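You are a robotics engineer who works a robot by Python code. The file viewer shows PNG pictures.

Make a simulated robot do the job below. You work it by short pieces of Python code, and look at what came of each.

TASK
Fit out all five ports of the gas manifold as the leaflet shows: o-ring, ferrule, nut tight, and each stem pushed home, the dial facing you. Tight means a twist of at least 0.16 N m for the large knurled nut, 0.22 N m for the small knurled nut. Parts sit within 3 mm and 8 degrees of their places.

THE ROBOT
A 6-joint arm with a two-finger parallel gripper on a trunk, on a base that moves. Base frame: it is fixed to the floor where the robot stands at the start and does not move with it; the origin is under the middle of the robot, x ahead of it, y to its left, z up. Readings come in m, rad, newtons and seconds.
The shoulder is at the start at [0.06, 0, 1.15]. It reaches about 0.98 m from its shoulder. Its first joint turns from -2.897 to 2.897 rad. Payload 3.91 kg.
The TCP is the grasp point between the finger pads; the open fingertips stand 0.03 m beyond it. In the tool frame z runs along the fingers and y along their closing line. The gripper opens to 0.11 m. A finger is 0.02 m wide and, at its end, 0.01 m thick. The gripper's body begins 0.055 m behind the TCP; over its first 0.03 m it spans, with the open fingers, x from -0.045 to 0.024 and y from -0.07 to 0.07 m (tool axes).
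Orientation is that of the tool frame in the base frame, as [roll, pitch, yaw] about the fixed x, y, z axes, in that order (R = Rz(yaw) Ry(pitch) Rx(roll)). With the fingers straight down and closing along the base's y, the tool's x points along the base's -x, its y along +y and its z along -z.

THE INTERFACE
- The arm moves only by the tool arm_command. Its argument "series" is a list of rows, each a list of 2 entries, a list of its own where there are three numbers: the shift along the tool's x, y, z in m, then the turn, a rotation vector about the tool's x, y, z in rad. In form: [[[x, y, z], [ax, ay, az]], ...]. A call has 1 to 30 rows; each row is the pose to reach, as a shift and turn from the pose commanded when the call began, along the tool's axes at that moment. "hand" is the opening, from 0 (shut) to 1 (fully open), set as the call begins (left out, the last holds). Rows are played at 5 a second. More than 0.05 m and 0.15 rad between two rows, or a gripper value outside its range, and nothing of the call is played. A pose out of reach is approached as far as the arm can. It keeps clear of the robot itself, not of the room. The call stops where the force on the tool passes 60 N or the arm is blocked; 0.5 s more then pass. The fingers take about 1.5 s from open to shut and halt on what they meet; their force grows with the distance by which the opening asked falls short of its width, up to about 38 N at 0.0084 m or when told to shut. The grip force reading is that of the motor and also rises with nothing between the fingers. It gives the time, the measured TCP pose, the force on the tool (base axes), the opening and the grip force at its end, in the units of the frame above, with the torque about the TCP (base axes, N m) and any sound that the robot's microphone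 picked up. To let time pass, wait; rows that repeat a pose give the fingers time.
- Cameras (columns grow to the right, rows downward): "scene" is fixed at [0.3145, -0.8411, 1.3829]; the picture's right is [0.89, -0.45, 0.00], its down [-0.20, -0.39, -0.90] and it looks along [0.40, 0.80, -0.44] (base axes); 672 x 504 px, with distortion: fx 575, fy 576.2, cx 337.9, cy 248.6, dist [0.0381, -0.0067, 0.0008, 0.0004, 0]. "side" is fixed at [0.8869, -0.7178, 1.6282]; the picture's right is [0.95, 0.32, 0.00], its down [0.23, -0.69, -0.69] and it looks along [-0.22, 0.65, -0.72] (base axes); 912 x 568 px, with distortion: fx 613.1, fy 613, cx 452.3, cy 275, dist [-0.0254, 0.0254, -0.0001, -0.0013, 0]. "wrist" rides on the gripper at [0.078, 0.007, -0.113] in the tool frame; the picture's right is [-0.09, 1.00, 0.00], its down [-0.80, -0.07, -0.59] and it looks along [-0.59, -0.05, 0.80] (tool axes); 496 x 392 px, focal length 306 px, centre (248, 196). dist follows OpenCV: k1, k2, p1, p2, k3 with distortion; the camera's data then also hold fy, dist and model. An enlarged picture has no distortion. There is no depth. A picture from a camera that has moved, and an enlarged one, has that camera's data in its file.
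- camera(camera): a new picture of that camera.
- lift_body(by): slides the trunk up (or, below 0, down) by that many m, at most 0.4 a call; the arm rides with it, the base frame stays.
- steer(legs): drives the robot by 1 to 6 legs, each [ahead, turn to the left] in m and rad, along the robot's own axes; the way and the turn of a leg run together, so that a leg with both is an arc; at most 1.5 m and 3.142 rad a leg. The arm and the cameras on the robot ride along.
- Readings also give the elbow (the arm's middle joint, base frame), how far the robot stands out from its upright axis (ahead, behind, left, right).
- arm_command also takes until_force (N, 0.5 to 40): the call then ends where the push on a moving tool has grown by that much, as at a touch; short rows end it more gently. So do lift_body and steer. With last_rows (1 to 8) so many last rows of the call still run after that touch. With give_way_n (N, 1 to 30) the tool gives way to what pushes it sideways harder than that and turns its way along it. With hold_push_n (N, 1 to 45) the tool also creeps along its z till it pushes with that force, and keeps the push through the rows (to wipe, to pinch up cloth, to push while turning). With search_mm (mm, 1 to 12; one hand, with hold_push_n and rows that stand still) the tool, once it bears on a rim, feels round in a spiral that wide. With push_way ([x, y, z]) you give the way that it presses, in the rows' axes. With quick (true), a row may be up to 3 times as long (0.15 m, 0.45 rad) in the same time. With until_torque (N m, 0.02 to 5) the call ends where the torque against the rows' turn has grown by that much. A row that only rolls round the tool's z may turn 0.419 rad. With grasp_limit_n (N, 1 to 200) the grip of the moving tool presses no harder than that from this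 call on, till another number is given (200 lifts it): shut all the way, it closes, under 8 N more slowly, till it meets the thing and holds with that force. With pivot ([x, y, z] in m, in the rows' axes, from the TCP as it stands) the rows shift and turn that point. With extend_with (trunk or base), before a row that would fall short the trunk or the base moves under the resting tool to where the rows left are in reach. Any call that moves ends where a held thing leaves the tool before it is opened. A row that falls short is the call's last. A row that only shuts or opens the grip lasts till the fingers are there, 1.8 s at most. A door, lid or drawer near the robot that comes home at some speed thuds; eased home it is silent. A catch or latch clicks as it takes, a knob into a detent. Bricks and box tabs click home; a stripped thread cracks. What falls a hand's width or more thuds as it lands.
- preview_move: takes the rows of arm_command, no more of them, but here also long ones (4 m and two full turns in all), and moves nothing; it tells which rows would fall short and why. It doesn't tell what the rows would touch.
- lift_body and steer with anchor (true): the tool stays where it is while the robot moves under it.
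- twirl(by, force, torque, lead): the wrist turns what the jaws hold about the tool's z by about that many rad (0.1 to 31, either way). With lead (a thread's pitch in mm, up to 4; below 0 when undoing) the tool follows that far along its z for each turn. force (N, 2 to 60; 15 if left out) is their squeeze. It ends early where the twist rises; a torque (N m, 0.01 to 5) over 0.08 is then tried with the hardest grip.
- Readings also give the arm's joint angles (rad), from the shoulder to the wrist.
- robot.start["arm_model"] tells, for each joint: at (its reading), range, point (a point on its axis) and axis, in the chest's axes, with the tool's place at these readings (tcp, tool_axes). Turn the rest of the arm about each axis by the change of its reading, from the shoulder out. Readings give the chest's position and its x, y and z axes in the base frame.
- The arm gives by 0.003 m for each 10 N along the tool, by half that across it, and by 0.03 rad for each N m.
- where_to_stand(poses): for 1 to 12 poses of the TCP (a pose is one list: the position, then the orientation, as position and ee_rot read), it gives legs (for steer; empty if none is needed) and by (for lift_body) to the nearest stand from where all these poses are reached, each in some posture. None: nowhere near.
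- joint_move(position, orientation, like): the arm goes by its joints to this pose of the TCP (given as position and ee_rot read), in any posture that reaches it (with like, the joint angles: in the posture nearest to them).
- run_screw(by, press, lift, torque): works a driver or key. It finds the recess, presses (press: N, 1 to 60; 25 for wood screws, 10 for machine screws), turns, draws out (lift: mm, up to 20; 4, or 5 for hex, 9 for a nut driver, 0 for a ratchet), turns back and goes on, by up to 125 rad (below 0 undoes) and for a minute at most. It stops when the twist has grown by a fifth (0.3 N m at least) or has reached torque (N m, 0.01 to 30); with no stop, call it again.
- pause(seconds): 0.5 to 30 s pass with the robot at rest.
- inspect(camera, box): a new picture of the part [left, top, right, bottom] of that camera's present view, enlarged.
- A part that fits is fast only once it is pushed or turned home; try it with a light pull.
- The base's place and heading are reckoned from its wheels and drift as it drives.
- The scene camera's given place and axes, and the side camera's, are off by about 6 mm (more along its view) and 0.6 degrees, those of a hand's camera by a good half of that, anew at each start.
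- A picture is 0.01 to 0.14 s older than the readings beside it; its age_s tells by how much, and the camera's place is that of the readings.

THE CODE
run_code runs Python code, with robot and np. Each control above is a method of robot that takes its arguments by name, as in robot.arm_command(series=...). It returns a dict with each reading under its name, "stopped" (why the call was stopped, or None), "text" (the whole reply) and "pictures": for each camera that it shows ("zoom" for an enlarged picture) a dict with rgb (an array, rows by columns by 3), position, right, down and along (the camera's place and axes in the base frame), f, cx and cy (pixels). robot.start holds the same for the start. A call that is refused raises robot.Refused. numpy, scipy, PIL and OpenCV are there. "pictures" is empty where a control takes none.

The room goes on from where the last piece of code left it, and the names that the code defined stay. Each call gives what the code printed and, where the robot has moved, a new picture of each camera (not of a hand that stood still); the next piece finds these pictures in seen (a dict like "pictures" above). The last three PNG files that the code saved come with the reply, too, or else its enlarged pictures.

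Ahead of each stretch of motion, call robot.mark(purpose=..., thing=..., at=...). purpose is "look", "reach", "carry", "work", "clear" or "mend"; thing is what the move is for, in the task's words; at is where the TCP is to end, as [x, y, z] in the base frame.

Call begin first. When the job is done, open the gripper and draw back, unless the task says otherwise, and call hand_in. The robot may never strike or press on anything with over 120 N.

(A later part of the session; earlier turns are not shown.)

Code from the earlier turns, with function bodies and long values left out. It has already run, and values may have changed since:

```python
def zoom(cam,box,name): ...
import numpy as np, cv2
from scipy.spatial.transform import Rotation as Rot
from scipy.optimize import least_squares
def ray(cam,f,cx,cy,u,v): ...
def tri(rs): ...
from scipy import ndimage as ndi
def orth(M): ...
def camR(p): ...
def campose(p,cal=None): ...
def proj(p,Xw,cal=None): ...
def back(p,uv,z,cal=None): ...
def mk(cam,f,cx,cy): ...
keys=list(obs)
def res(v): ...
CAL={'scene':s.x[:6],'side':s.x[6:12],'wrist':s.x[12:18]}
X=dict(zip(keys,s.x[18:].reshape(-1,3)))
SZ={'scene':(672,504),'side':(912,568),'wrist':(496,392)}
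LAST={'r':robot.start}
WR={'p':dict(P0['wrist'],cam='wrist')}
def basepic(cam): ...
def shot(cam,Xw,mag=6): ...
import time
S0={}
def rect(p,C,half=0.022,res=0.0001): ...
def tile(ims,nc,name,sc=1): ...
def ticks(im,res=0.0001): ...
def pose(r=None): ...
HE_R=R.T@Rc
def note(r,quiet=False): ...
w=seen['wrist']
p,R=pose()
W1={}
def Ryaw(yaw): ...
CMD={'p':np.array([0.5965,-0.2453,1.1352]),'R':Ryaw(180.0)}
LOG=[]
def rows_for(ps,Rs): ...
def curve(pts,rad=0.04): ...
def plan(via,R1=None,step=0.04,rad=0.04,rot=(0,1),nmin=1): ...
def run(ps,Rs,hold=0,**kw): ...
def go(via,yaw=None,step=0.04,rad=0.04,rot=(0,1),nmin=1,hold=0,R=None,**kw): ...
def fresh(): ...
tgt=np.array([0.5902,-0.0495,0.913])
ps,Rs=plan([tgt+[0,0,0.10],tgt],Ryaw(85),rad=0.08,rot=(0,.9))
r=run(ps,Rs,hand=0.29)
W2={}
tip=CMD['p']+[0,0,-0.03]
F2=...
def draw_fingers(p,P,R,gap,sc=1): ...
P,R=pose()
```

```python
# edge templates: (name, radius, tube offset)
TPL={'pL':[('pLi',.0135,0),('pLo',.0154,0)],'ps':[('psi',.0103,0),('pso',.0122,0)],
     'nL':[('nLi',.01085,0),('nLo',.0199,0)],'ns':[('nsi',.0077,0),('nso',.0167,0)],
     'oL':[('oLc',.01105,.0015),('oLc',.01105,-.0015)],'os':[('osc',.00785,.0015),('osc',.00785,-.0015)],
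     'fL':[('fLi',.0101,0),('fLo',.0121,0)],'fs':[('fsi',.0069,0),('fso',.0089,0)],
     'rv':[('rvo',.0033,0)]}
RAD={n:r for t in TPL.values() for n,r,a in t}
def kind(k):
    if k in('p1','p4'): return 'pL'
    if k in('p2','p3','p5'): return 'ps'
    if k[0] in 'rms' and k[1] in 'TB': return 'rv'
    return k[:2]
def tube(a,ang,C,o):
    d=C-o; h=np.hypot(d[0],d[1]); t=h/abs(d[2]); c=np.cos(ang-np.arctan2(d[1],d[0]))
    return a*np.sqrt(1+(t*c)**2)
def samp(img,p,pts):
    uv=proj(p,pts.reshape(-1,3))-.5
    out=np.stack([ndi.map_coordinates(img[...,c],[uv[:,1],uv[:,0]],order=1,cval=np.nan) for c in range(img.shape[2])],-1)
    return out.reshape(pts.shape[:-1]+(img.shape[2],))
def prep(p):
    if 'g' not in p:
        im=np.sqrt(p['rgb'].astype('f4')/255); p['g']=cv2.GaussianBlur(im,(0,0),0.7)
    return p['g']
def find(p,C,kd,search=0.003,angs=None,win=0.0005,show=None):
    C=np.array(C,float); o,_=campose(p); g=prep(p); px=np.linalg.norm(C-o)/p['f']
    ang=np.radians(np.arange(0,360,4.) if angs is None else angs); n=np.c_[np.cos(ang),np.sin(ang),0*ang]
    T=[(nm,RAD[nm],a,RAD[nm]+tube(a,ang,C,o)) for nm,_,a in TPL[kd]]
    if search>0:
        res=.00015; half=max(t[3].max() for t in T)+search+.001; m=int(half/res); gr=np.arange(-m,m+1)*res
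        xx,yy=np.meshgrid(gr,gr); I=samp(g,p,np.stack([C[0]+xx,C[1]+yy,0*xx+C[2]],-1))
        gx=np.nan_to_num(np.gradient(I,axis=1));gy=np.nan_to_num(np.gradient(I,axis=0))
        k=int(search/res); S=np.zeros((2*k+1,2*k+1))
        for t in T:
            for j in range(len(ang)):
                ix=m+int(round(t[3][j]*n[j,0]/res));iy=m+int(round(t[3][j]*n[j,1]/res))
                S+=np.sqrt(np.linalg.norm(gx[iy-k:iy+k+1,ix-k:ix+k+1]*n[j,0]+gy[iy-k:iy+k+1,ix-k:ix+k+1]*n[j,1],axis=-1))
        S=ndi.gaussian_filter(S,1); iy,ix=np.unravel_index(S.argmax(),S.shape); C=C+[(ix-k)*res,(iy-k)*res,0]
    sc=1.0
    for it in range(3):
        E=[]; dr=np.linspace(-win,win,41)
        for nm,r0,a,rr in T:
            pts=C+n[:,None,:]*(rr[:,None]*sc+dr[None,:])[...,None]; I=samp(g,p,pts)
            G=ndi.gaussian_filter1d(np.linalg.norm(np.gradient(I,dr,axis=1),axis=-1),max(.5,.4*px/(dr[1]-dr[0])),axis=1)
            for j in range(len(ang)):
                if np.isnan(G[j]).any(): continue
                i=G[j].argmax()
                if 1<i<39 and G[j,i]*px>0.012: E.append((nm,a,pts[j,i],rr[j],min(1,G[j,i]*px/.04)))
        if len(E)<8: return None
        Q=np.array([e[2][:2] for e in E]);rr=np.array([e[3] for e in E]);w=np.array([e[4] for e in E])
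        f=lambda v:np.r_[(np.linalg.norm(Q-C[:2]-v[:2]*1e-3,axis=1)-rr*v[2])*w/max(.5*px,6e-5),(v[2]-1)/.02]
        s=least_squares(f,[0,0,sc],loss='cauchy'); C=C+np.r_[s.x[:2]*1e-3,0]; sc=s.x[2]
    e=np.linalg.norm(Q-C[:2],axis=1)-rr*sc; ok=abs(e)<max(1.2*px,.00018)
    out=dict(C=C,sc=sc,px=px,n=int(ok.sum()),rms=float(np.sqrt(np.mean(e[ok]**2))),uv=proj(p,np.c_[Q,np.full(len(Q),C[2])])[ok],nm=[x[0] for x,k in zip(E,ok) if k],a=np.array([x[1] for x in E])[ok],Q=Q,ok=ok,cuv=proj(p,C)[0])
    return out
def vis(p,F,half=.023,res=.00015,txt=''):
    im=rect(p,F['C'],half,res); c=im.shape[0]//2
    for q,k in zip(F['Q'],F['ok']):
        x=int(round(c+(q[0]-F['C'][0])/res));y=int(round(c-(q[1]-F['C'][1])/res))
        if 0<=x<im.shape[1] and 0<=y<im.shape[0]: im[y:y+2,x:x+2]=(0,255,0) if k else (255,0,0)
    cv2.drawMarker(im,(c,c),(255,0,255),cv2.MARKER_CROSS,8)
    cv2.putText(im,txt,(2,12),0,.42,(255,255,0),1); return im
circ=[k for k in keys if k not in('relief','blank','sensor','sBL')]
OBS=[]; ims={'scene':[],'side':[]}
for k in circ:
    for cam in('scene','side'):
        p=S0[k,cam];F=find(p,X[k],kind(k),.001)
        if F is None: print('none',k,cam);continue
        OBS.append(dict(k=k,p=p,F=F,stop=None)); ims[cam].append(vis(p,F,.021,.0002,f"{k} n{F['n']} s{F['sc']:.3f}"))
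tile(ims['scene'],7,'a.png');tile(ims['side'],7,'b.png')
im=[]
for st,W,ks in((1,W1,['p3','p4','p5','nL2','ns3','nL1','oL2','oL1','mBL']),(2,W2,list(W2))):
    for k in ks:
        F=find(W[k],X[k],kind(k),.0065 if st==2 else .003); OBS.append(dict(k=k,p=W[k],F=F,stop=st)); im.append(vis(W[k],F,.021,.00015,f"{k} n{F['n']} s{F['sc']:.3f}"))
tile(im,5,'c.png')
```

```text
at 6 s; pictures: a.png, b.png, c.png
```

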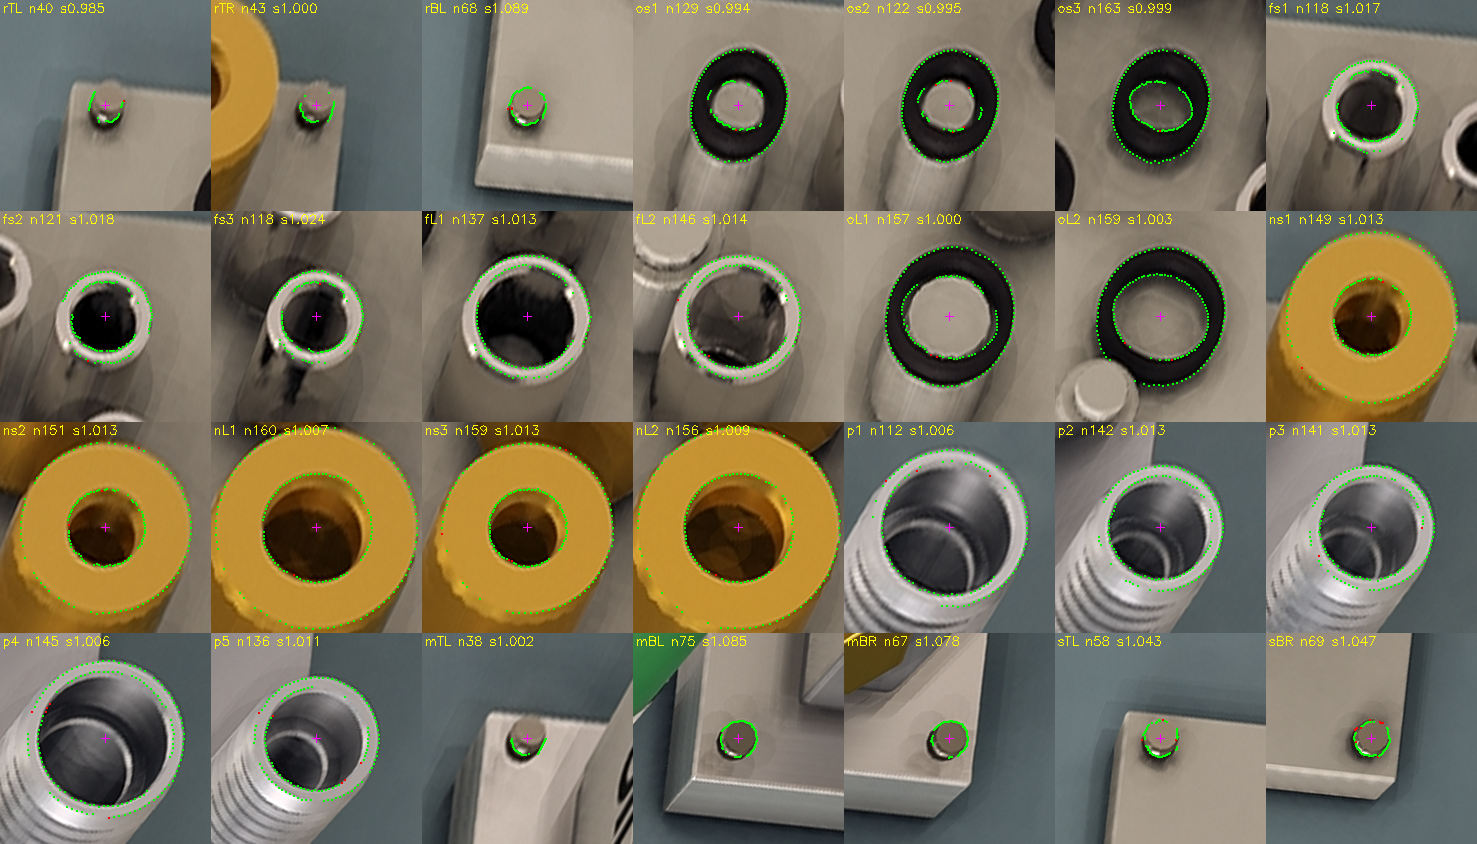

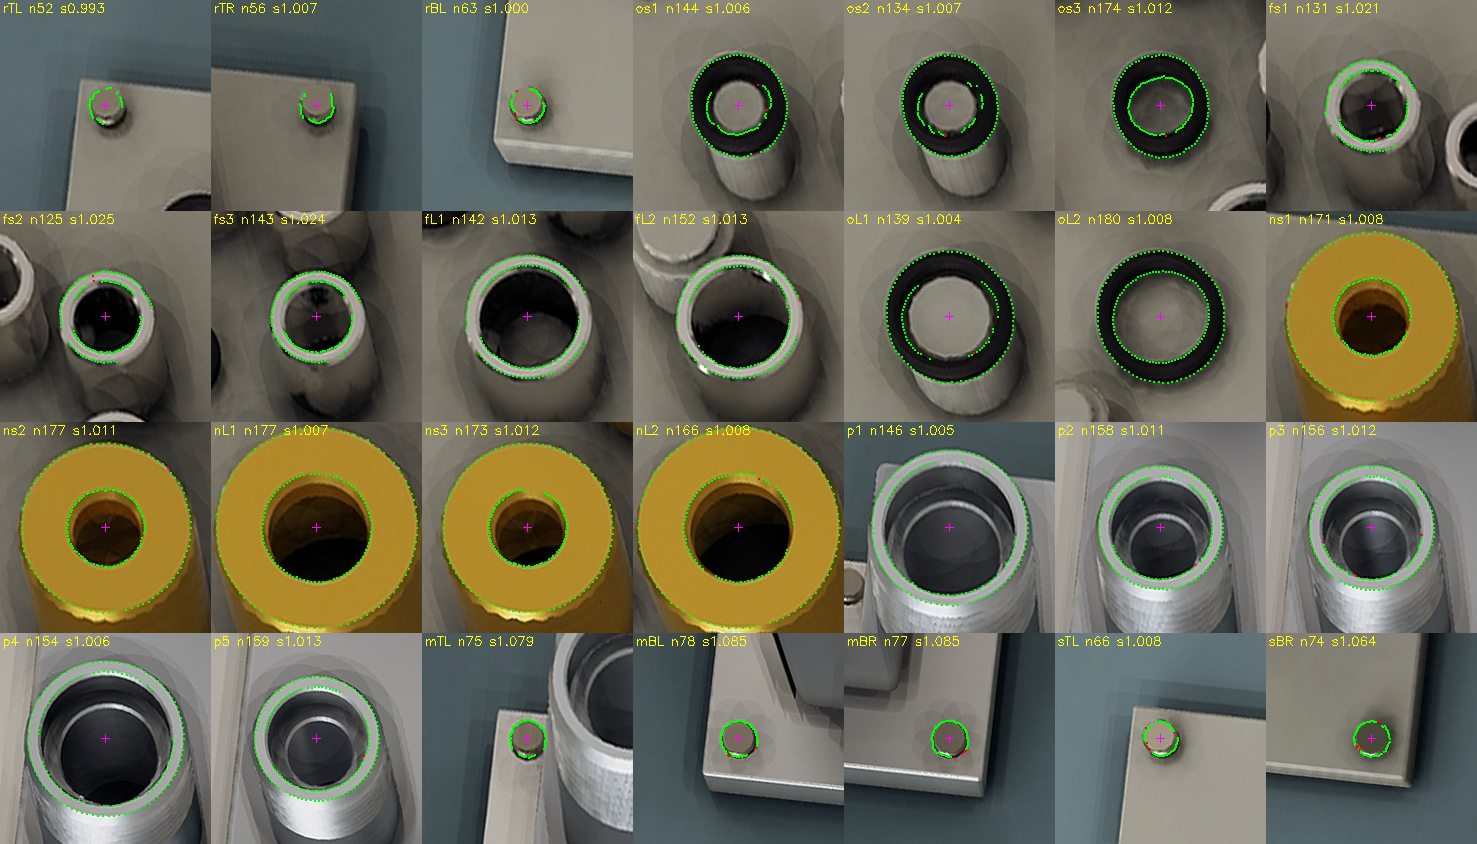

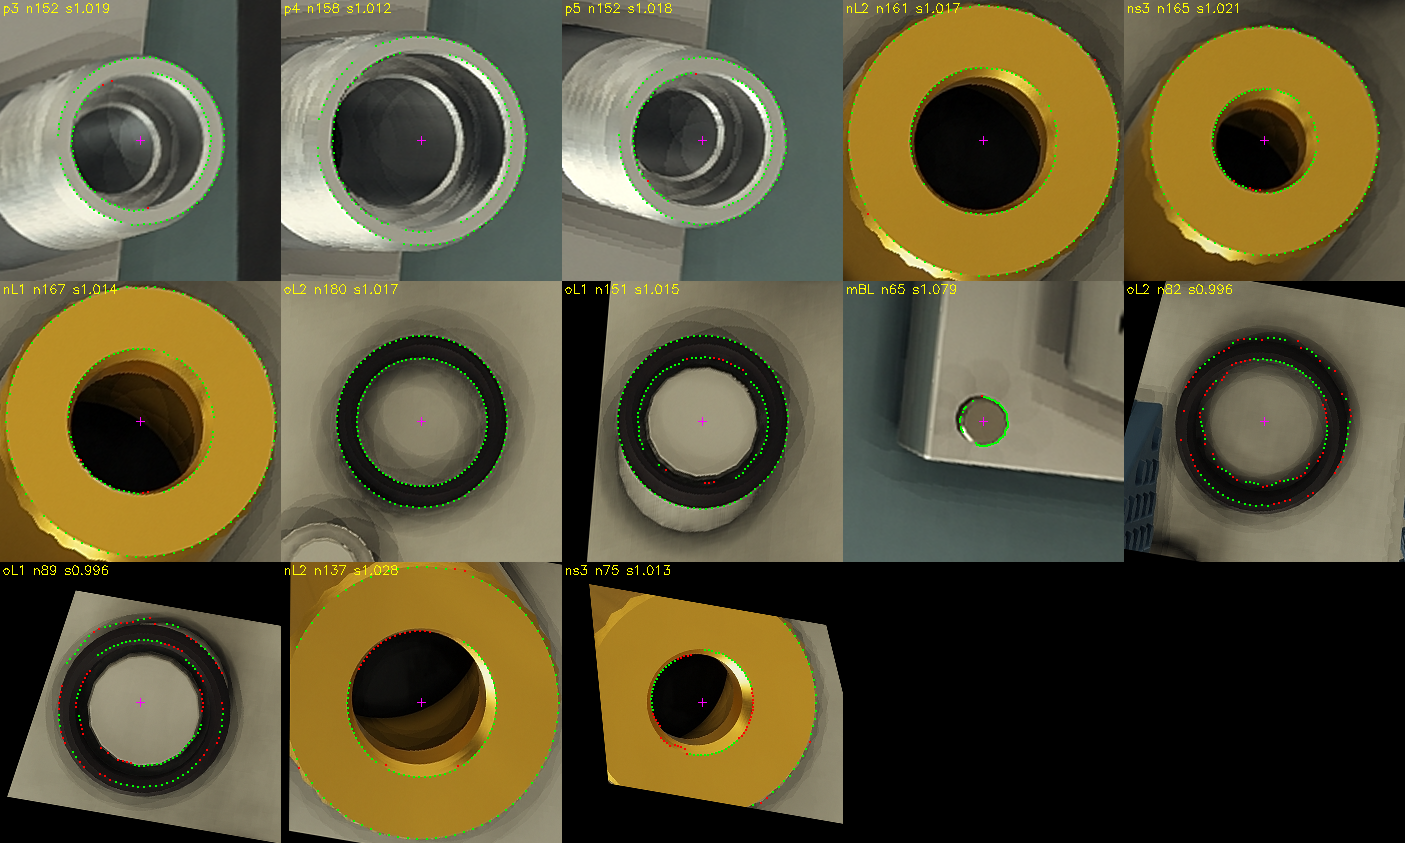

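```python
def crop(p,u,v,h=30,sc=8):
    u0,v0=int(u-h),int(v-h); im=p['rgb'][max(v0,0):v0+2*h,max(u0,0):u0+2*h]
    im=np.clip(255*(im/255.)**.7,0,255).astype('u1')
    im=cv2.resize(im,None,fx=sc,fy=sc,interpolation=cv2.INTER_CUBIC)
    for k in range(-(-u0//10)*10,u0+2*h,10): cv2.line(im,((k-u0)*sc,0),((k-u0)*sc,8),(255,0,0)); cv2.putText(im,str(k),((k-u0)*sc+2,18),0,.4,(255,255,0))
    for k in range(-(-v0//10)*10,v0+2*h,10): cv2.line(im,(0,(k-v0)*sc),(8,(k-v0)*sc),(255,0,0)); cv2.putText(im,str(k),(10,(k-v0)*sc+4),0,.4,(255,255,0))
    return im
tile([crop(F2['scene'],290,290),crop(F2['scene'],430,270),crop(F2['side'],400,310),crop(F2['side'],520,350),crop(F2['wl'],220,100),crop(F2['wr'],260,100)],3,'a.png')
```

```text
at 6 s; pictures: a.png
```

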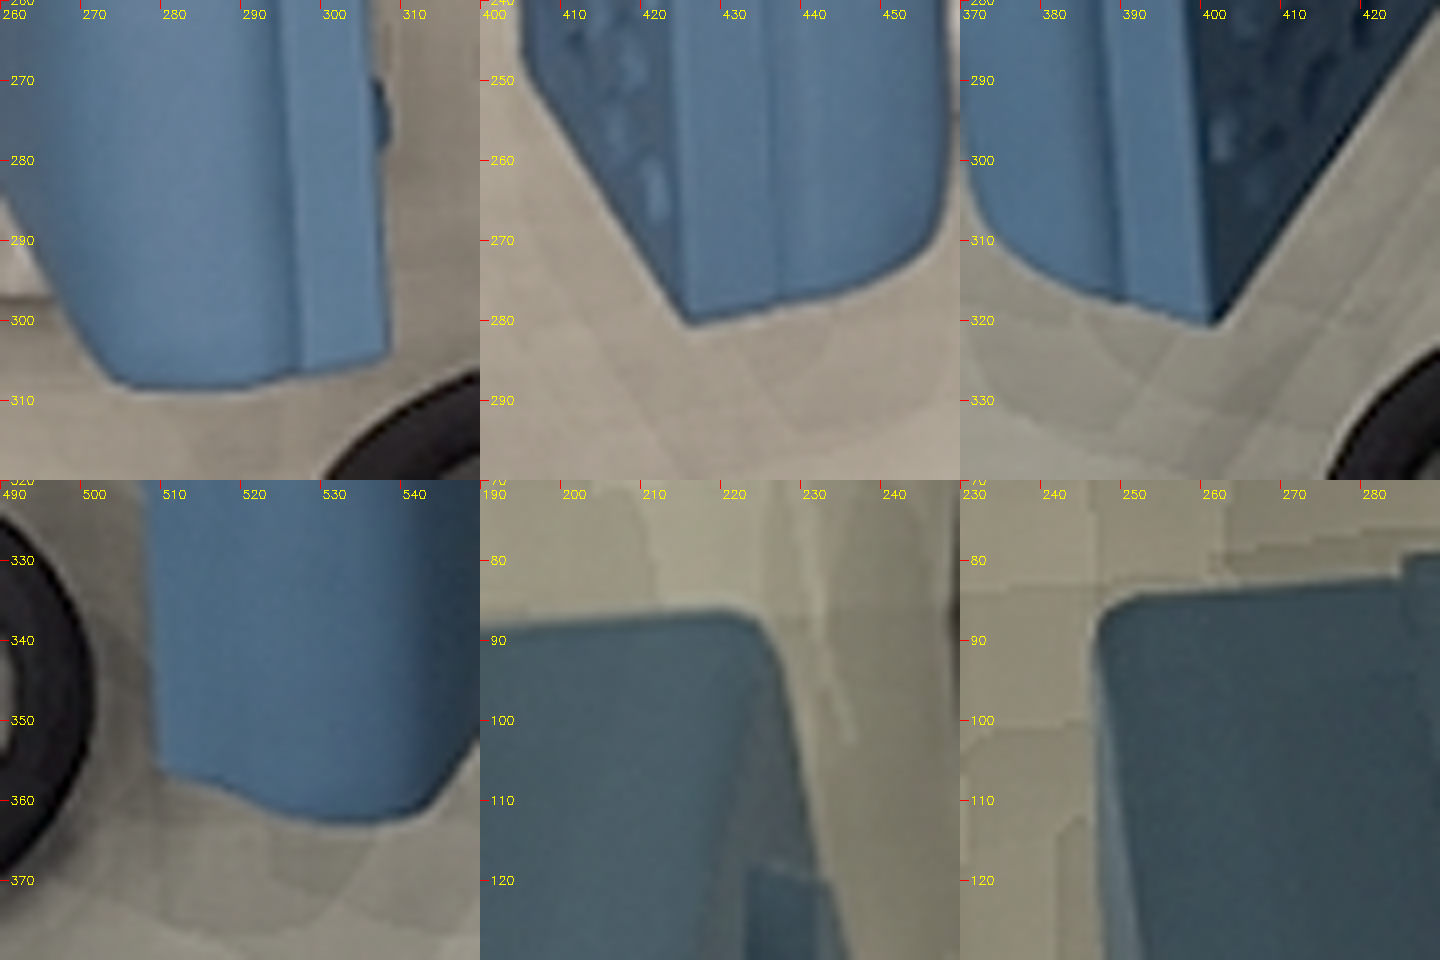

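```python
P,R=pose(); print(R.T@(WR['p']['position']-P), R.T@camR(WR['p']))
HE0_R=orth(HE_R+R.T@camR(WR['p'])+Rot.from_euler('xyz',[3.141,0,-3.141]).as_matrix().T@camR(W1['p3'])); HE0_t=np.array([0.0777,0.0068,-0.1129])
STOP={1:dict(p=np.array([0.5963,-0.2453,1.1353]),R=Rot.from_euler('xyz',[3.141,0,-3.141]).as_matrix(),d=np.zeros(6),cmd=np.array([0.5965,-0.2453,1.1352])),
      2:dict(p=P,R=R,d=np.zeros(6),cmd=CMD['p'].copy())}
for k in W1: W1[k]['stop']=1
for k in W2: W2[k]['stop']=2
for k in F2: F2[k]['stop']=2
WR['p']['stop']=2
CAL['wrist']=np.zeros(6)
def tcp(s,d=None):
    S=STOP[s]; d=S['d'] if d is None else d
    return S['p']+d[:3], Rot.from_rotvec(d[3:]).as_matrix()@S['R']
def campose(p,cal=None):
    c=(cal or CAL)[p['cam']]
    if p['cam']=='wrist':
        P,R=tcp(p['stop'],cal.get(('s',p['stop'])) if cal else None)
        Rc=R@HE0_R; return P+R@HE0_t+Rc@c[:3], Rc@Rot.from_rotvec(c[3:]).as_matrix()
    if 'R0' not in p: p['R0']=camR(p)
    R=p['R0']; return np.array(p['position'])+R@c[:3], R@Rot.from_rotvec(c[3:]).as_matrix()
FING=np.array([.0095,.0005,.0298])
TOBS=[(F2['scene'],-1,-1,.0321,(309,305)),(F2['scene'],-1,1,.0321,(426,281)),(F2['scene'],1,1,.0321,(405.5,249.5)),
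      (F2['side'],-1,-1,.0321,(401.5,321.3)),(F2['side'],-1,1,.0321,(510,356.5)),(F2['wl'],1,-1,.0321,(225.5,85.7)),(F2['wr'],1,1,.0321,(246.5,84.5))]
OBS=[o for o in OBS if kind(o['k'])!='rv']
def circres(o,C,cal,rad):
    F=o['F']; p=o['p']; oo,Rc=campose(p,cal); uv=F['uv']
    d=np.c_[(uv[:,0]-p['cx'])/p['f'],(uv[:,1]-p['cy'])/p['f'],np.ones(len(uv))]@Rc.T
    Q=oo[:2]+d[:,:2]*((C[2]-oo[2])/d[:,2])[:,None]-C[:2]
    ang=np.arctan2(Q[:,1],Q[:,0]); r=np.array([rad[n] for n in F['nm']])+tube(F['a'],ang,C,oo)
    e=np.linalg.norm(Q,axis=1)-r
    if 'B' not in F:   # compress to shift, size and ovality per edge ring
        B=[np.cos(ang),np.sin(ang),np.cos(2*ang),np.sin(2*ang)]+[np.array([n==m for n in F['nm']])*1. for m in sorted(set(F['nm']))]
        q,_=np.linalg.qr(np.array(B).T); F['B']=q.T/np.sqrt(len(ang)/2)
    sig=np.hypot(.3*F['px'],3e-5)*o.get('w',1)*(1 if F['n']>110 else 2)
    return F['B']@e/sig
GROUPS=[['p1','p4'],['p2','p3','p5'],['nL1','nL2'],['ns1','ns2','ns3'],['os1','os2'],['oL2','os3'],['fs1','fs2','fs3'],['fL1','fL2']]
def BA(verbose=True):
    global FING
    ks=sorted({o['k'] for o in OBS}); ss=sorted(STOP); rn=sorted(n for n in RAD if n!='rvo'); r0={n:r for t in TPL.values() for n,r,a in t}
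    def unpack(v):
        cal={'scene':v[:6],'side':v[6:12],'wrist':v[12:18]}; i=18; fg=v[i:i+3]; i+=3
        for s in ss: cal['s',s]=v[i:i+6]; i+=6
        rad=dict(zip(rn,v[i:i+len(rn)])); i+=len(rn)
        return cal,fg,rad,dict(zip(ks,v[i:].reshape(-1,3)))
    def f(v):
        cal,fg,rad,D=unpack(v)
        r=[v[0:3]/.006,v[3:6]/.008,v[6:9]/.006,v[9:12]/.008,v[12:15]/.002,v[15:18]/.004,(fg-[.0095,.0005,.0298])/[.001,.0005,.0003],np.array([rad[n]-r0[n] for n in rn])/.0005]
        for s in ss: r+=[cal['s',s][:3]/.0008,cal['s',s][3:]/.0015]
        for o in OBS: r.append(circres(o,D[o['k']],cal,rad))
        for p,sx,sy,gap,uv in TOBS:
            P,R=tcp(p['stop'],cal['s',p['stop']]); r.append((proj(p,P+R@[sx*fg[0],sy*(gap/2+fg[1]),fg[2]],cal)[0]-uv)/(1.5 if p['cam']=='wrist' else .6))
        for g in GROUPS:
            z=np.array([D[k][2] for k in g]); r.append((z-z.mean())/.00007)
        pp=np.array([D['p%d'%i][:2] for i in range(1,6)]); r.append(np.diff(pp,2,axis=0).ravel()/.0001)
        return np.concatenate(r)
    v0=np.concatenate([CAL['scene'],CAL['side'],CAL['wrist'],FING]+[STOP[s]['d'] for s in ss]+[[RAD[n] for n in rn]]+[X[k] for k in ks])
    s=least_squares(f,v0,x_scale=.001,loss='soft_l1',f_scale=1.5,max_nfev=25)
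    cal,FING,rad,D=unpack(s.x)
    for c in('scene','side','wrist'): CAL[c]=cal[c]
    for q in ss: STOP[q]['d']=cal['s',q]
    RAD.update(rad); X.update(D)
    if verbose:
        print('cost',s.cost,'n',len(s.fun)); print({k:np.round(v*1000,2) for k,v in CAL.items()},'fing',FING*1000)
        for q in ss: print('stop',q,'true-read',np.round(STOP[q]['d']*1000,2),'true-cmd',np.round((tcp(q)[0]-STOP[q]['cmd'])*1000,2))
    return s
t=time.time(); held=[o for o in OBS if o['stop']==2]; OBS=[o for o in OBS if o['stop']!=2]
BA(); im=[]
for o in held:
    o['F']=find(o['p'],X[o['k']],kind(o['k']),.002); im.append(vis(o['p'],o['F'],.021,.00012,f"{o['k']} n{o['F']['n']} s{o['F']['sc']:.3f}")); print(o['k'],(o['F']['C']-X[o['k']])*1000)
tile(im,4,'a.png'); OBS+=held; s=BA(); print(time.time()-t)
print({k:round(v*1000,2) for k,v in RAD.items()})
for k in circ: 
    if kind(k)!='rv': print(k,X[k])
```

```text
[ 0.0787  0.0077 -0.1114] [[-0.0875 -0.8013 -0.5918]
 [ 0.9962 -0.0714 -0.0506]
 [-0.0017 -0.594   0.8045]]
cost 28.12842614921544 n 362
{'scene': array([-8.3 ,  1.48, -0.83,  5.85, -4.36,  8.68]), 'side': array([0.23, 2.33, 4.23, 1.14, 1.86, 4.19]), 'wrist': array([ 3.14,  0.27, -2.59, -3.96, -1.5 , -2.98])} fing [ 9.4042  0.7641 30.1616]
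stop 1 true-read [ 0.21 -0.35 -0.73 -0.75 -0.57  0.08] true-cmd [ 0.01 -0.35 -0.63]
stop 2 true-read [ 1.37 -1.12 -3.51 -0.07  0.11 -0.09] true-cmd [ 2.97 -0.22 -4.21]
oL2 [ 0.1081 -1.4466  0.    ]
oL1 [ 0.2063 -1.875   0.    ]
nL2 [-0.74   -0.8493  0.    ]
ns3 [-0.9371 -1.7965  0.    ]
cost 26.164524492484166 n 384
{'scene': array([-9.53, -1.6 , -0.  ,  6.05, -4.88,  7.93]), 'side': array([-0.86, -1.35,  4.86,  0.82,  1.4 ,  3.17]), 'wrist': array([ 2.79,  0.22, -4.87, -5.31, -0.02, -3.5 ])} fing [ 9.799   0.8618 29.8476]
stop 1 true-read [ 0.26  0.19  0.05 -0.87 -0.27  0.14] true-cmd [0.06 0.19 0.15]
stop 2 true-read [-0.11 -0.32 -0.04 -0.66  0.05  0.12] true-cmd [ 1.49  0.58 -0.74]
14.90549349784851
{'pLi': np.float64(13.44), 'pLo': np.float64(15.48), 'psi': np.float64(10.3), 'pso': np.float64(12.33), 'nLi': np.float64(10.85), 'nLo': np.float64(19.99), 'nsi': np.float64(7.7), 'nso': np.float64(16.87), 'oLc': np.float64(11.11), 'osc': np.float64(7.85), 'fLi': np.float64(10.24), 'fLo': np.float64(12.2), 'fsi': np.float64(7.05), 'fso': np.float64(9.04), 'rvo': 3.3}
os1 [0.5989 0.1803 0.875 ]
os2 [0.5919 0.1167 0.8749]
os3 [0.6233 0.148  0.867 ]
fs1 [0.6287 0.1822 0.8755]
fs2 [0.6526 0.1744 0.8755]
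fs3 [0.6546 0.1463 0.8755]
fL1 [0.6456 0.1108 0.8755]
fL2 [0.5976 0.0325 0.8755]
oL1 [ 0.5779 -0.0106  0.875 ]
oL2 [ 0.5865 -0.0483  0.867 ]
ns1 [0.7123 0.1678 0.885 ]
ns2 [0.712 0.107 0.885]
nL1 [0.7028 0.0354 0.8851]
ns3 [ 0.6788 -0.0201  0.885 ]
nL2 [ 0.6587 -0.0799  0.8851]
p1 [0.8194 0.0171 0.9296]
p2 [ 0.8106 -0.0625  0.9296]
p3 [ 0.8018 -0.142   0.9296]
p4 [ 0.793  -0.2215  0.9297]
p5 [ 0.7842 -0.301   0.9296]
at 6 s; pictures: a.png
```

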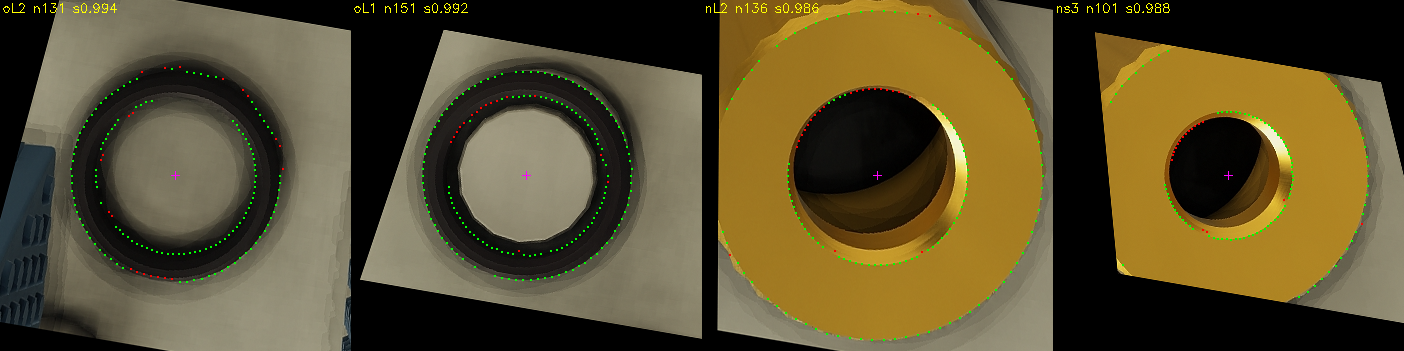

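```python
CMD['p']=tcp(2)[0].copy()
ZPL=X['oL2'][2]-.0015
c=X['oL2']
robot.mark(purpose='reach',thing='large o-ring',at=[c[0],c[1],ZPL+.03])
ps,Rs=plan([[c[0],c[1],ZPL+.03+.008],[c[0],c[1],ZPL+.03+.0014]],step=.005,rad=.005)
ps=list(ps)+[np.array([c[0],c[1],ZPL+.03+.0014-.0004*i]) for i in range(1,9)]
r=run(ps,[CMD['R']]*len(ps),until_force=2.0)
print(r['text'])
```

```text
t 8.2 pos [0.5853, -0.0481, 0.8955] rot [-3.141, 0.001, 1.484] F [-0.1, 0.6, 0.5] T [0.03, -0.02, 0.03] gap 0.0322 grip 0.0 stop stopped in row 10: the force on the tool changed by as much as was asked; the commanded pose now lies on the row's line, as far along as the tool got
STOPPED clock: 8.2
position: [0.5853, -0.0481, 0.8955]
ee_rot: [-3.141, 0.001, 1.484]
wrist_force: [-0.1, 0.6, 0.5]
ft_torque: [0.03, -0.02, 0.03]
finger_gap: 0.0322
gripper_force: 0.0
joint angles: [0.143, 0.585, 0.0, 2.421, -0.01, 0.138, 1.524]
elbow: [0.5023, -0.0334, 1.4648]
joints allow a turn about the tool's z of: [1.571, -4.538]
trunk travel left (down, up): [-0.575, 0.035]
robot x, y, heading: [0.1903, 0.0024, -0.001]
stands out: [0.454, 0.26, 0.263, 0.263]
chest position: [0.1892, 0.0006, 1.1498]
chest axes: [[1.0, -0.0001, -0.0001], [0.0001, 1.0, 0.0], [0.0001, 0.0, 1.0]]
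stopped in row 10: the force on the tool changed by as much as was asked; the commanded pose now lies on the row's line, as far along as the tool got
   cmd [ 0.5853 -0.0481  0.8955] meas-cmd mm [0. 0. 0.]
clock: 8.2
position: [0.5853, -0.0481, 0.8955]
ee_rot: [-3.141, 0.001, 1.484]
wrist_force: [-0.1, 0.6, 0.5]
ft_torque: [0.03, -0.02, 0.03]
finger_gap: 0.0322
gripper_force: 0.0
joint angles: [0.143, 0.585, 0.0, 2.421, -0.01, 0.138, 1.524]
elbow: [0.5023, -0.0334, 1.4648]
joints allow a turn about the tool's z of: [1.571, -4.538]
trunk travel left (down, up): [-0.575, 0.035]
robot x, y, heading: [0.1903, 0.0024, -0.001]
stands out: [0.454, 0.26, 0.263, 0.263]
chest position: [0.1892, 0.0006, 1.1498]
chest axes: [[1.0, -0.0001, -0.0001], [0.0001, 1.0, 0.0], [0.0001, 0.0, 1.0]]
stopped in row 10: the force on the tool changed by as much as was asked; the commanded pose now lies on the row's line, as far along as the tool got
at 8 s; pictures: scene, wrist, side
```

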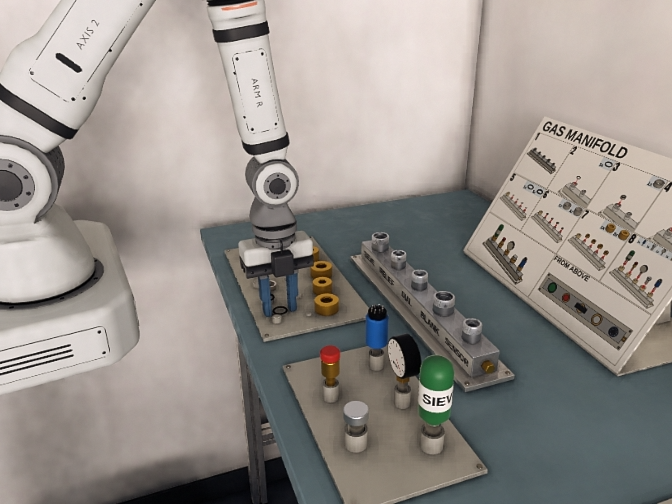

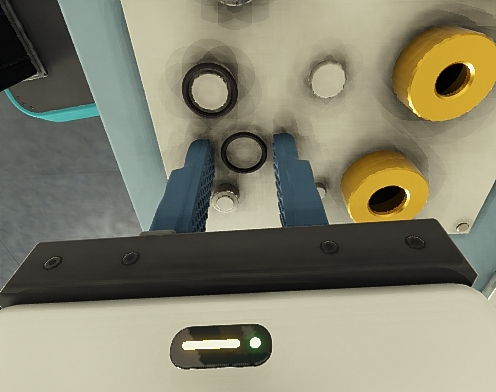

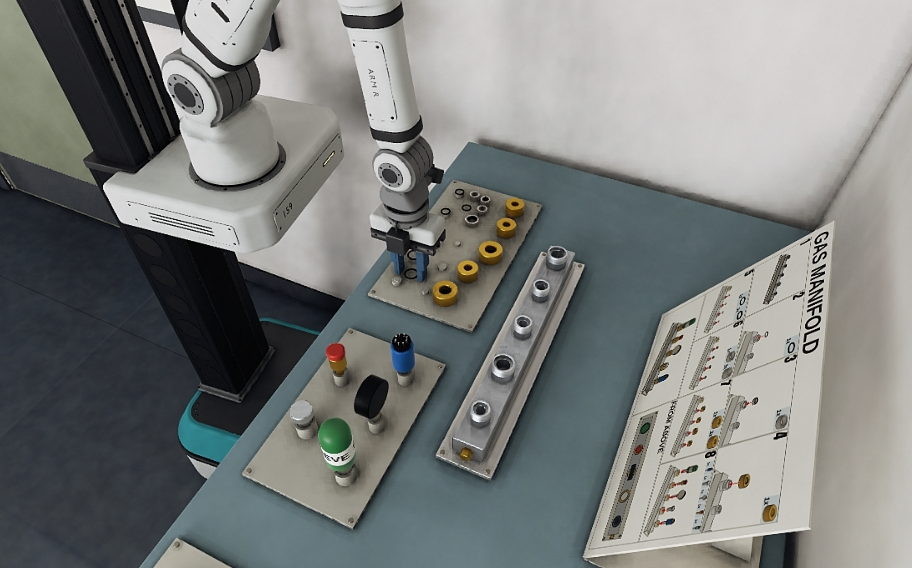

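```python
def newstop():
    r=robot.camera(camera='wrist'); w=dict(r['pictures']['wrist'],cam='wrist'); P,R=pose()
    s=max(STOP)+1
    Rw=camR(w)@HE0_R.T; Pw=w['position']-Rw@HE0_t
    Rm=orth(R+Rw+CMD['R'])
    STOP[s]=dict(p=(P+Pw)/2,R=Rm,d=np.zeros(6),cmd=CMD['p'].copy(),cmdR=CMD['R'].copy(),read=P,pic=Pw,Rread=R,Rpic=Rw,q=LAST['r']['joint angles'])
    w['stop']=s; WR['p']=w; return s
def shot(cam,Xw,mag=6):
    b=basepic(cam); uv=proj(b,Xw)[0]
    if cam!='wrist':
        x=(uv[0]-b['cx'])/b['f'];y=(uv[1]-b['cy'])/b['f'];k=b['dist'];r2=x*x+y*y;g=1+k[0]*r2+k[1]*r2*r2
        uv=np.array([b['cx']+b['f']*x*g,b['cy']+b['fy']*y*g])
    W,H=SZ[cam]; w,h=W/mag,H/mag
    l=min(max(uv[0]-w/2,0),W-w); t=min(max(uv[1]-h/2,0),H-h)
    r=robot.inspect(camera=cam,box=[int(round(l)),int(round(t)),int(round(l+w)),int(round(t+h))])
    return dict(r['pictures']['zoom'],cam=cam,stop=WR['p']['stop'])
def solve_stop(s,ob):
    def f(d):
        cal=dict(CAL); cal['s',s]=d
        return np.concatenate([d[:3]/.001,d[3:]/.001]+[circres(o,X[o['k']],cal,RAD) for o in ob])
    r=least_squares(f,STOP[s]['d'],x_scale=.001,loss='soft_l1',f_scale=1.5); STOP[s]['d']=r.x; return r.cost
def locate(ks,s=None,name='a.png',keep=True,angs={},search=.003):
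    s=s or newstop(); ob=[]
    for k in ks:
        d=np.linalg.norm(campose(WR['p'])[0]-X[k]); mag=float(np.clip(392/(306*(2*max(t[1] for t in TPL[kind(k)])+.012)/d),2,6))
        ob.append(dict(k=k,p=shot('wrist',X[k],mag),stop=s))
    for it in range(2):
        for o in ob: o['F']=find(o['p'],X[o['k']],kind(o['k']),search if it==0 else .0005,angs.get(o['k']),win=.0005 if it==0 else .0003)
        ob=[o for o in ob if o['F'] is not None]
        c=solve_stop(s,ob)
    P,R=tcp(s); S=STOP[s]
    print('stop',s,'true',P,'cost %.1f'%c,'true-cmd',np.round((P-S['cmd'])*1e3,2),'true-read',np.round((P-S['read'])*1e3,1),'true-pic',np.round((P-S['pic'])*1e3,1),'rot-cmd mrad',np.round(Rot.from_matrix(R@S['cmdR'].T).as_rotvec()*1e3,1))
    if keep: OBS.extend(ob)
    VIS[:]=[vis(o['p'],o['F'],.022,.00013,f"{o['k']} n{o['F']['n']} s{o['F']['sc']:.3f}") for o in ob]
    if name: tile(VIS,len(VIS),name)
    return s
VIS=[]
s=locate(['oL2','oL1','nL2','ns3'])
P,R=tcp(s); print('ring in tool',R.T@(X['oL2']-P)*1000)
```

```text
stop 3 true [ 0.586  -0.0483  0.8962] cost 1.7 true-cmd [ 0.74 -0.2   0.68] true-read [ 0.7 -0.2  0.7] true-pic [-0.2 -0.6 -0.4] rot-cmd mrad [-1.3  1.2  1.2]
ring in tool [ 0.0629  0.5005 29.2042]
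at 8 s; pictures: a.png
```

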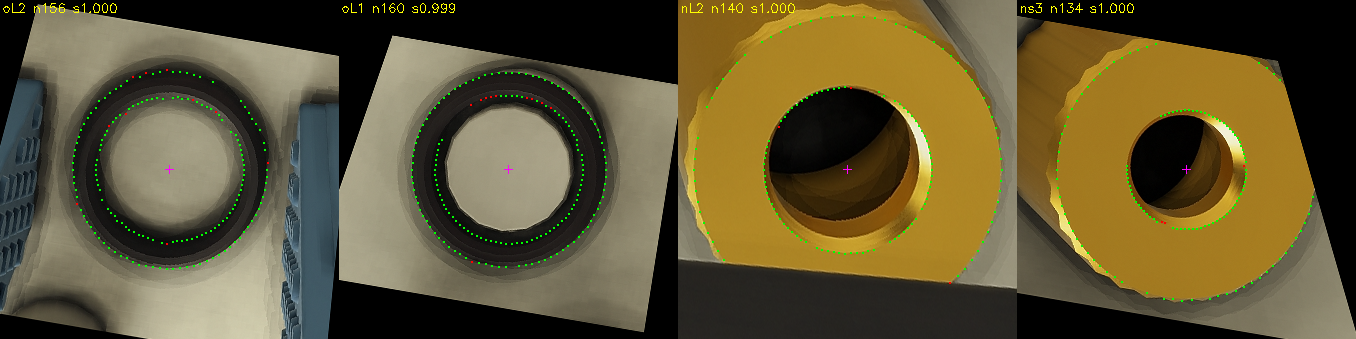

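```python
CMD['p']=tcp(s)[0].copy()
r=run([CMD['p']],[CMD['R']],hold=1,hand=0.0238/.11)
tip=CMD['p']+[0,0,-.029]
newstop()
a=shot('wrist',tip,5);b=shot('scene',tip)
tile([a['rgb'],b['rgb']],2,'a.png')
```

```text
t 10.1 pos [0.5857, -0.0489, 0.8964] rot [3.14, 0.001, 1.483] F [-0.2, -0.3, -0.1] T [-0.01, -0.03, -0.02] gap 0.0369 grip 0.0 stop stopped in row 2: the held thing left the tool; the commanded pose is now the measured one
STOPPED clock: 10.1
position: [0.5857, -0.0489, 0.8964]
ee_rot: [3.14, 0.001, 1.483]
wrist_force: [-0.2, -0.3, -0.1]
mean force: [-0.01, 0.09, 0.65]
ft_torque: [-0.01, -0.03, -0.02]
finger_gap: 0.0369
gripper_force: 0.0
joint angles: [0.147, 0.585, 0.0, 2.423, -0.007, 0.134, 1.518]
elbow: [0.5014, -0.0364, 1.4658]
joints allow a turn about the tool's z of: [1.571, -4.538]
trunk travel left (down, up): [-0.575, 0.035]
robot x, y, heading: [0.1903, 0.0024, -0.001]
stands out: [0.454, 0.26, 0.263, 0.263]
chest position: [0.1892, 0.0006, 1.1498]
chest axes: [[1.0, -0.0001, -0.0001], [0.0001, 1.0, 0.0], [0.0001, 0.0, 1.0]]
stopped in row 2: the held thing left the tool; the commanded pose is now the measured one
   cmd [ 0.5857 -0.0489  0.8964] meas-cmd mm [0. 0. 0.]
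at 10 s; pictures: scene, wrist, side, a.png
```

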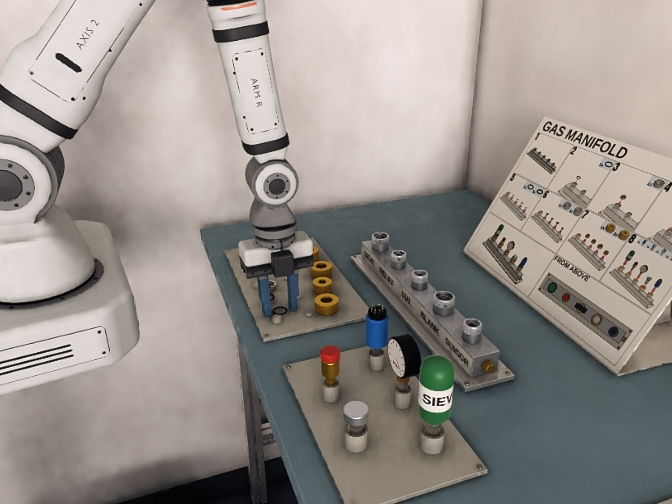

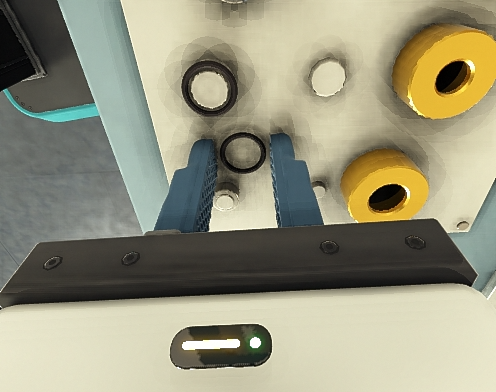

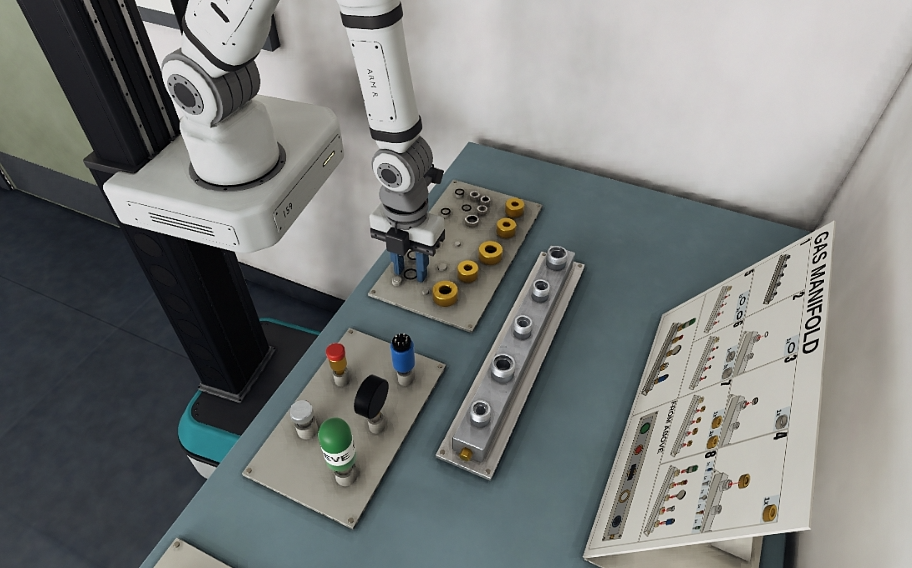

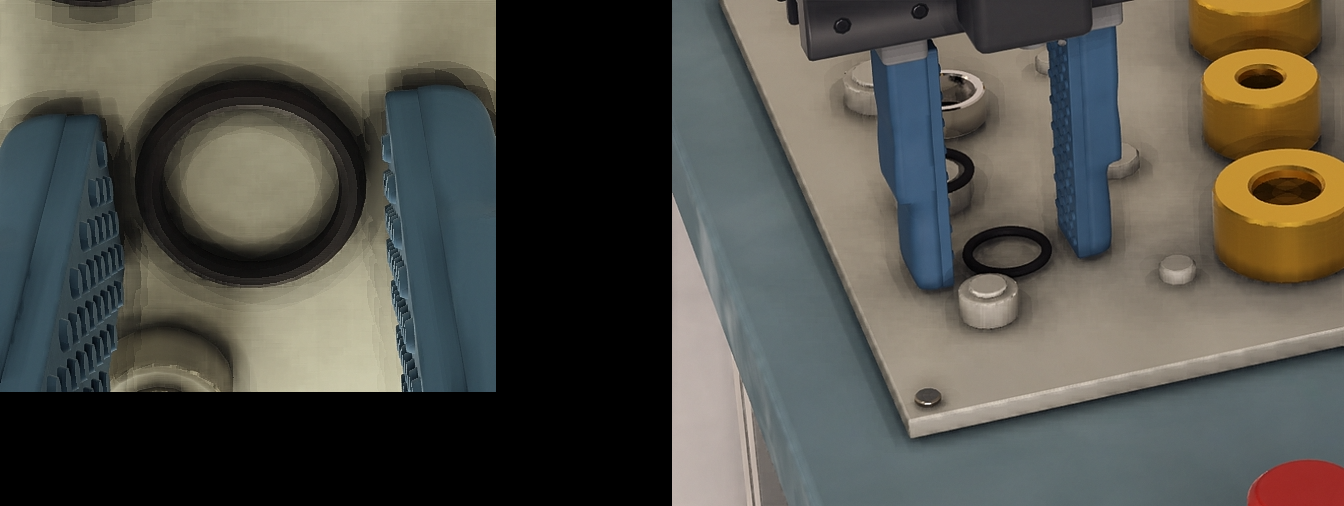

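```python
CMD['p']=tcp(s)[0].copy()
robot.mark(purpose='reach',thing='large o-ring',at=CMD['p'].tolist())
r=run([CMD['p']],[CMD['R']],hold=0,hand=0.0,grasp_limit_n=6)
print(r['text'])
newstop()
a=shot('wrist',tip,5);b=shot('scene',tip)
tile([a['rgb'],b['rgb']],2,'a.png')
```

```text
t 11.3 pos [0.5859, -0.049, 0.8962] rot [3.14, 0.001, 1.483] F [-0.2, -0.2, 0.8] T [0.01, -0.04, -0.03] gap 0.0242 grip 8.4 stop None
   cmd [ 0.586  -0.0483  0.8962] meas-cmd mm [-0.1 -0.7  0. ]
clock: 11.3
position: [0.5859, -0.049, 0.8962]
ee_rot: [3.14, 0.001, 1.483]
wrist_force: [-0.2, -0.2, 0.8]
mean force: [-0.26, 0.08, 0.31]
ft_torque: [0.01, -0.04, -0.03]
finger_gap: 0.0242
gripper_force: 8.4
joint angles: [0.147, 0.585, 0.0, 2.421, -0.007, 0.136, 1.518]
elbow: [0.5005, -0.0336, 1.4642]
joints allow a turn about the tool's z of: [1.571, -4.538]
trunk travel left (down, up): [-0.575, 0.035]
robot x, y, heading: [0.1903, 0.0024, -0.001]
stands out: [0.454, 0.26, 0.263, 0.263]
chest position: [0.1892, 0.0006, 1.1498]
chest axes: [[1.0, -0.0001, -0.0001], [0.0001, 1.0, 0.0], [0.0001, 0.0, 1.0]]
at 11 s; pictures: scene, wrist, side, a.png
```

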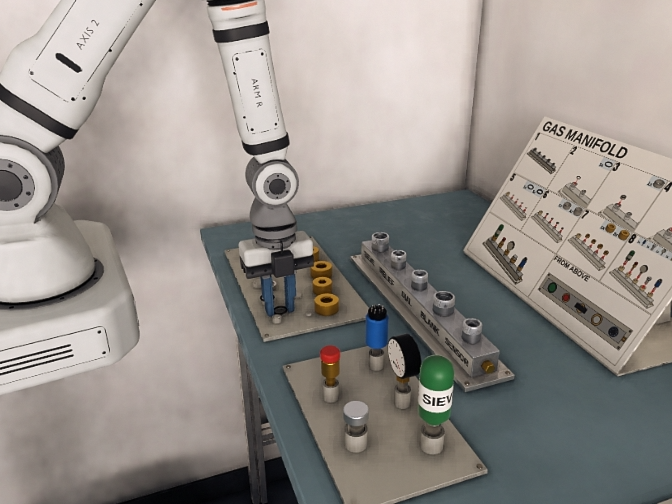

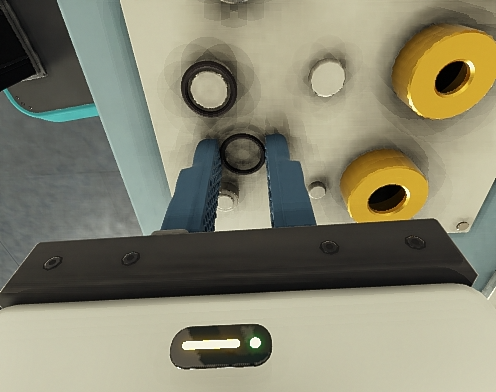

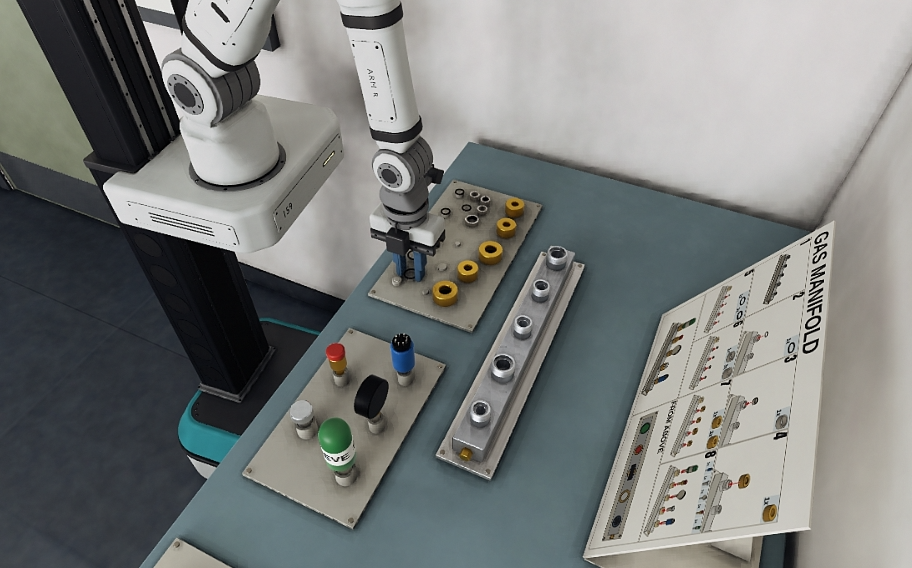

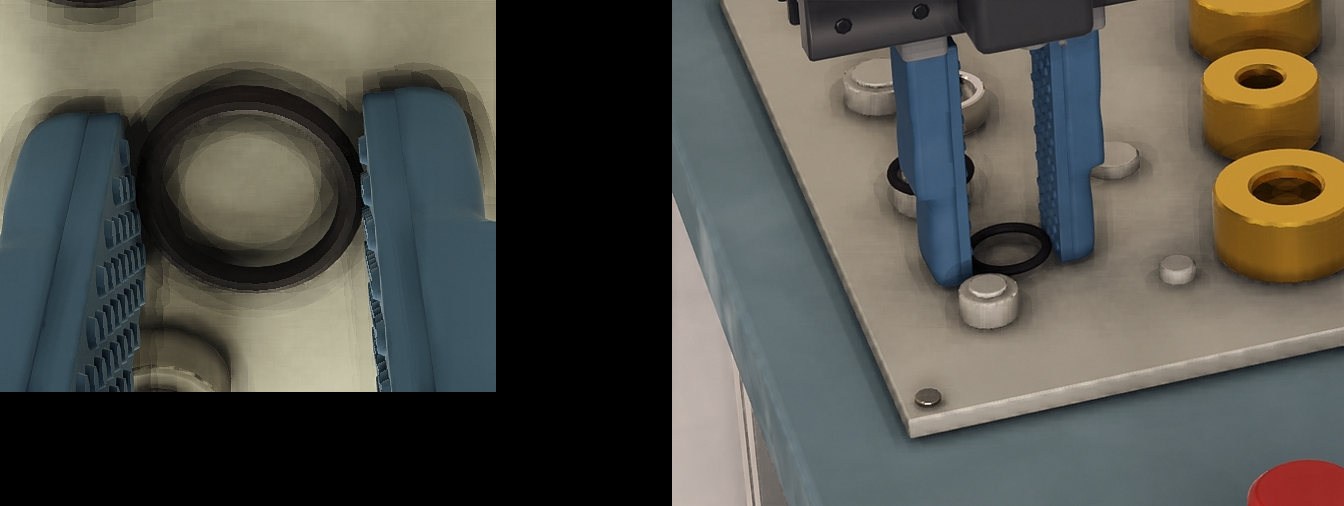

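```python
TIP=.0306
def carry_to(xy,zt,zsafe,yaw=None,lift=.03,**kw):
    a=CMD['p']; b=np.array([xy[0],xy[1],zt]); d=b[:2]-a[:2]; L=np.linalg.norm(d); u=np.r_[d/L,0]
    via=[[a[0],a[1],zsafe],[b[0],b[1],zsafe],b]
    return go(via,yaw=yaw,**kw)
c=X['p1']
robot.mark(purpose='carry',thing='large o-ring to SIEVE port',at=[c[0],c[1],c[2]+TIP])
a=CMD['p'].copy()
r=go([[a[0],a[1],a[2]+.07],[c[0],c[1],c[2]+TIP+.035],[c[0],c[1],c[2]+TIP+.006]],rad=.05,hold=1)
s=newstop(); tip=CMD['p']+[0,0,-.032]
H={'wrist':shot('wrist',tip,4.5),'scene':shot('scene',tip),'side':shot('side',tip)}
tile([H['scene']['rgb'],H['side']['rgb']],2,'b.png'); tile([H['wrist']['rgb']],1,'a.png',2)
```

```text
t 13.8 pos [0.8203, 0.0163, 0.9671] rot [3.14, 0.003, 1.483] F [0.0, -0.5, 0.3] T [0.0, 0.0, 0.03] gap 0.0243 grip 5.8 stop None
   cmd [0.8194 0.0171 0.9662] meas-cmd mm [ 0.9 -0.8  0.9]
at 14 s; pictures: scene, wrist, side, b.png, a.png
```

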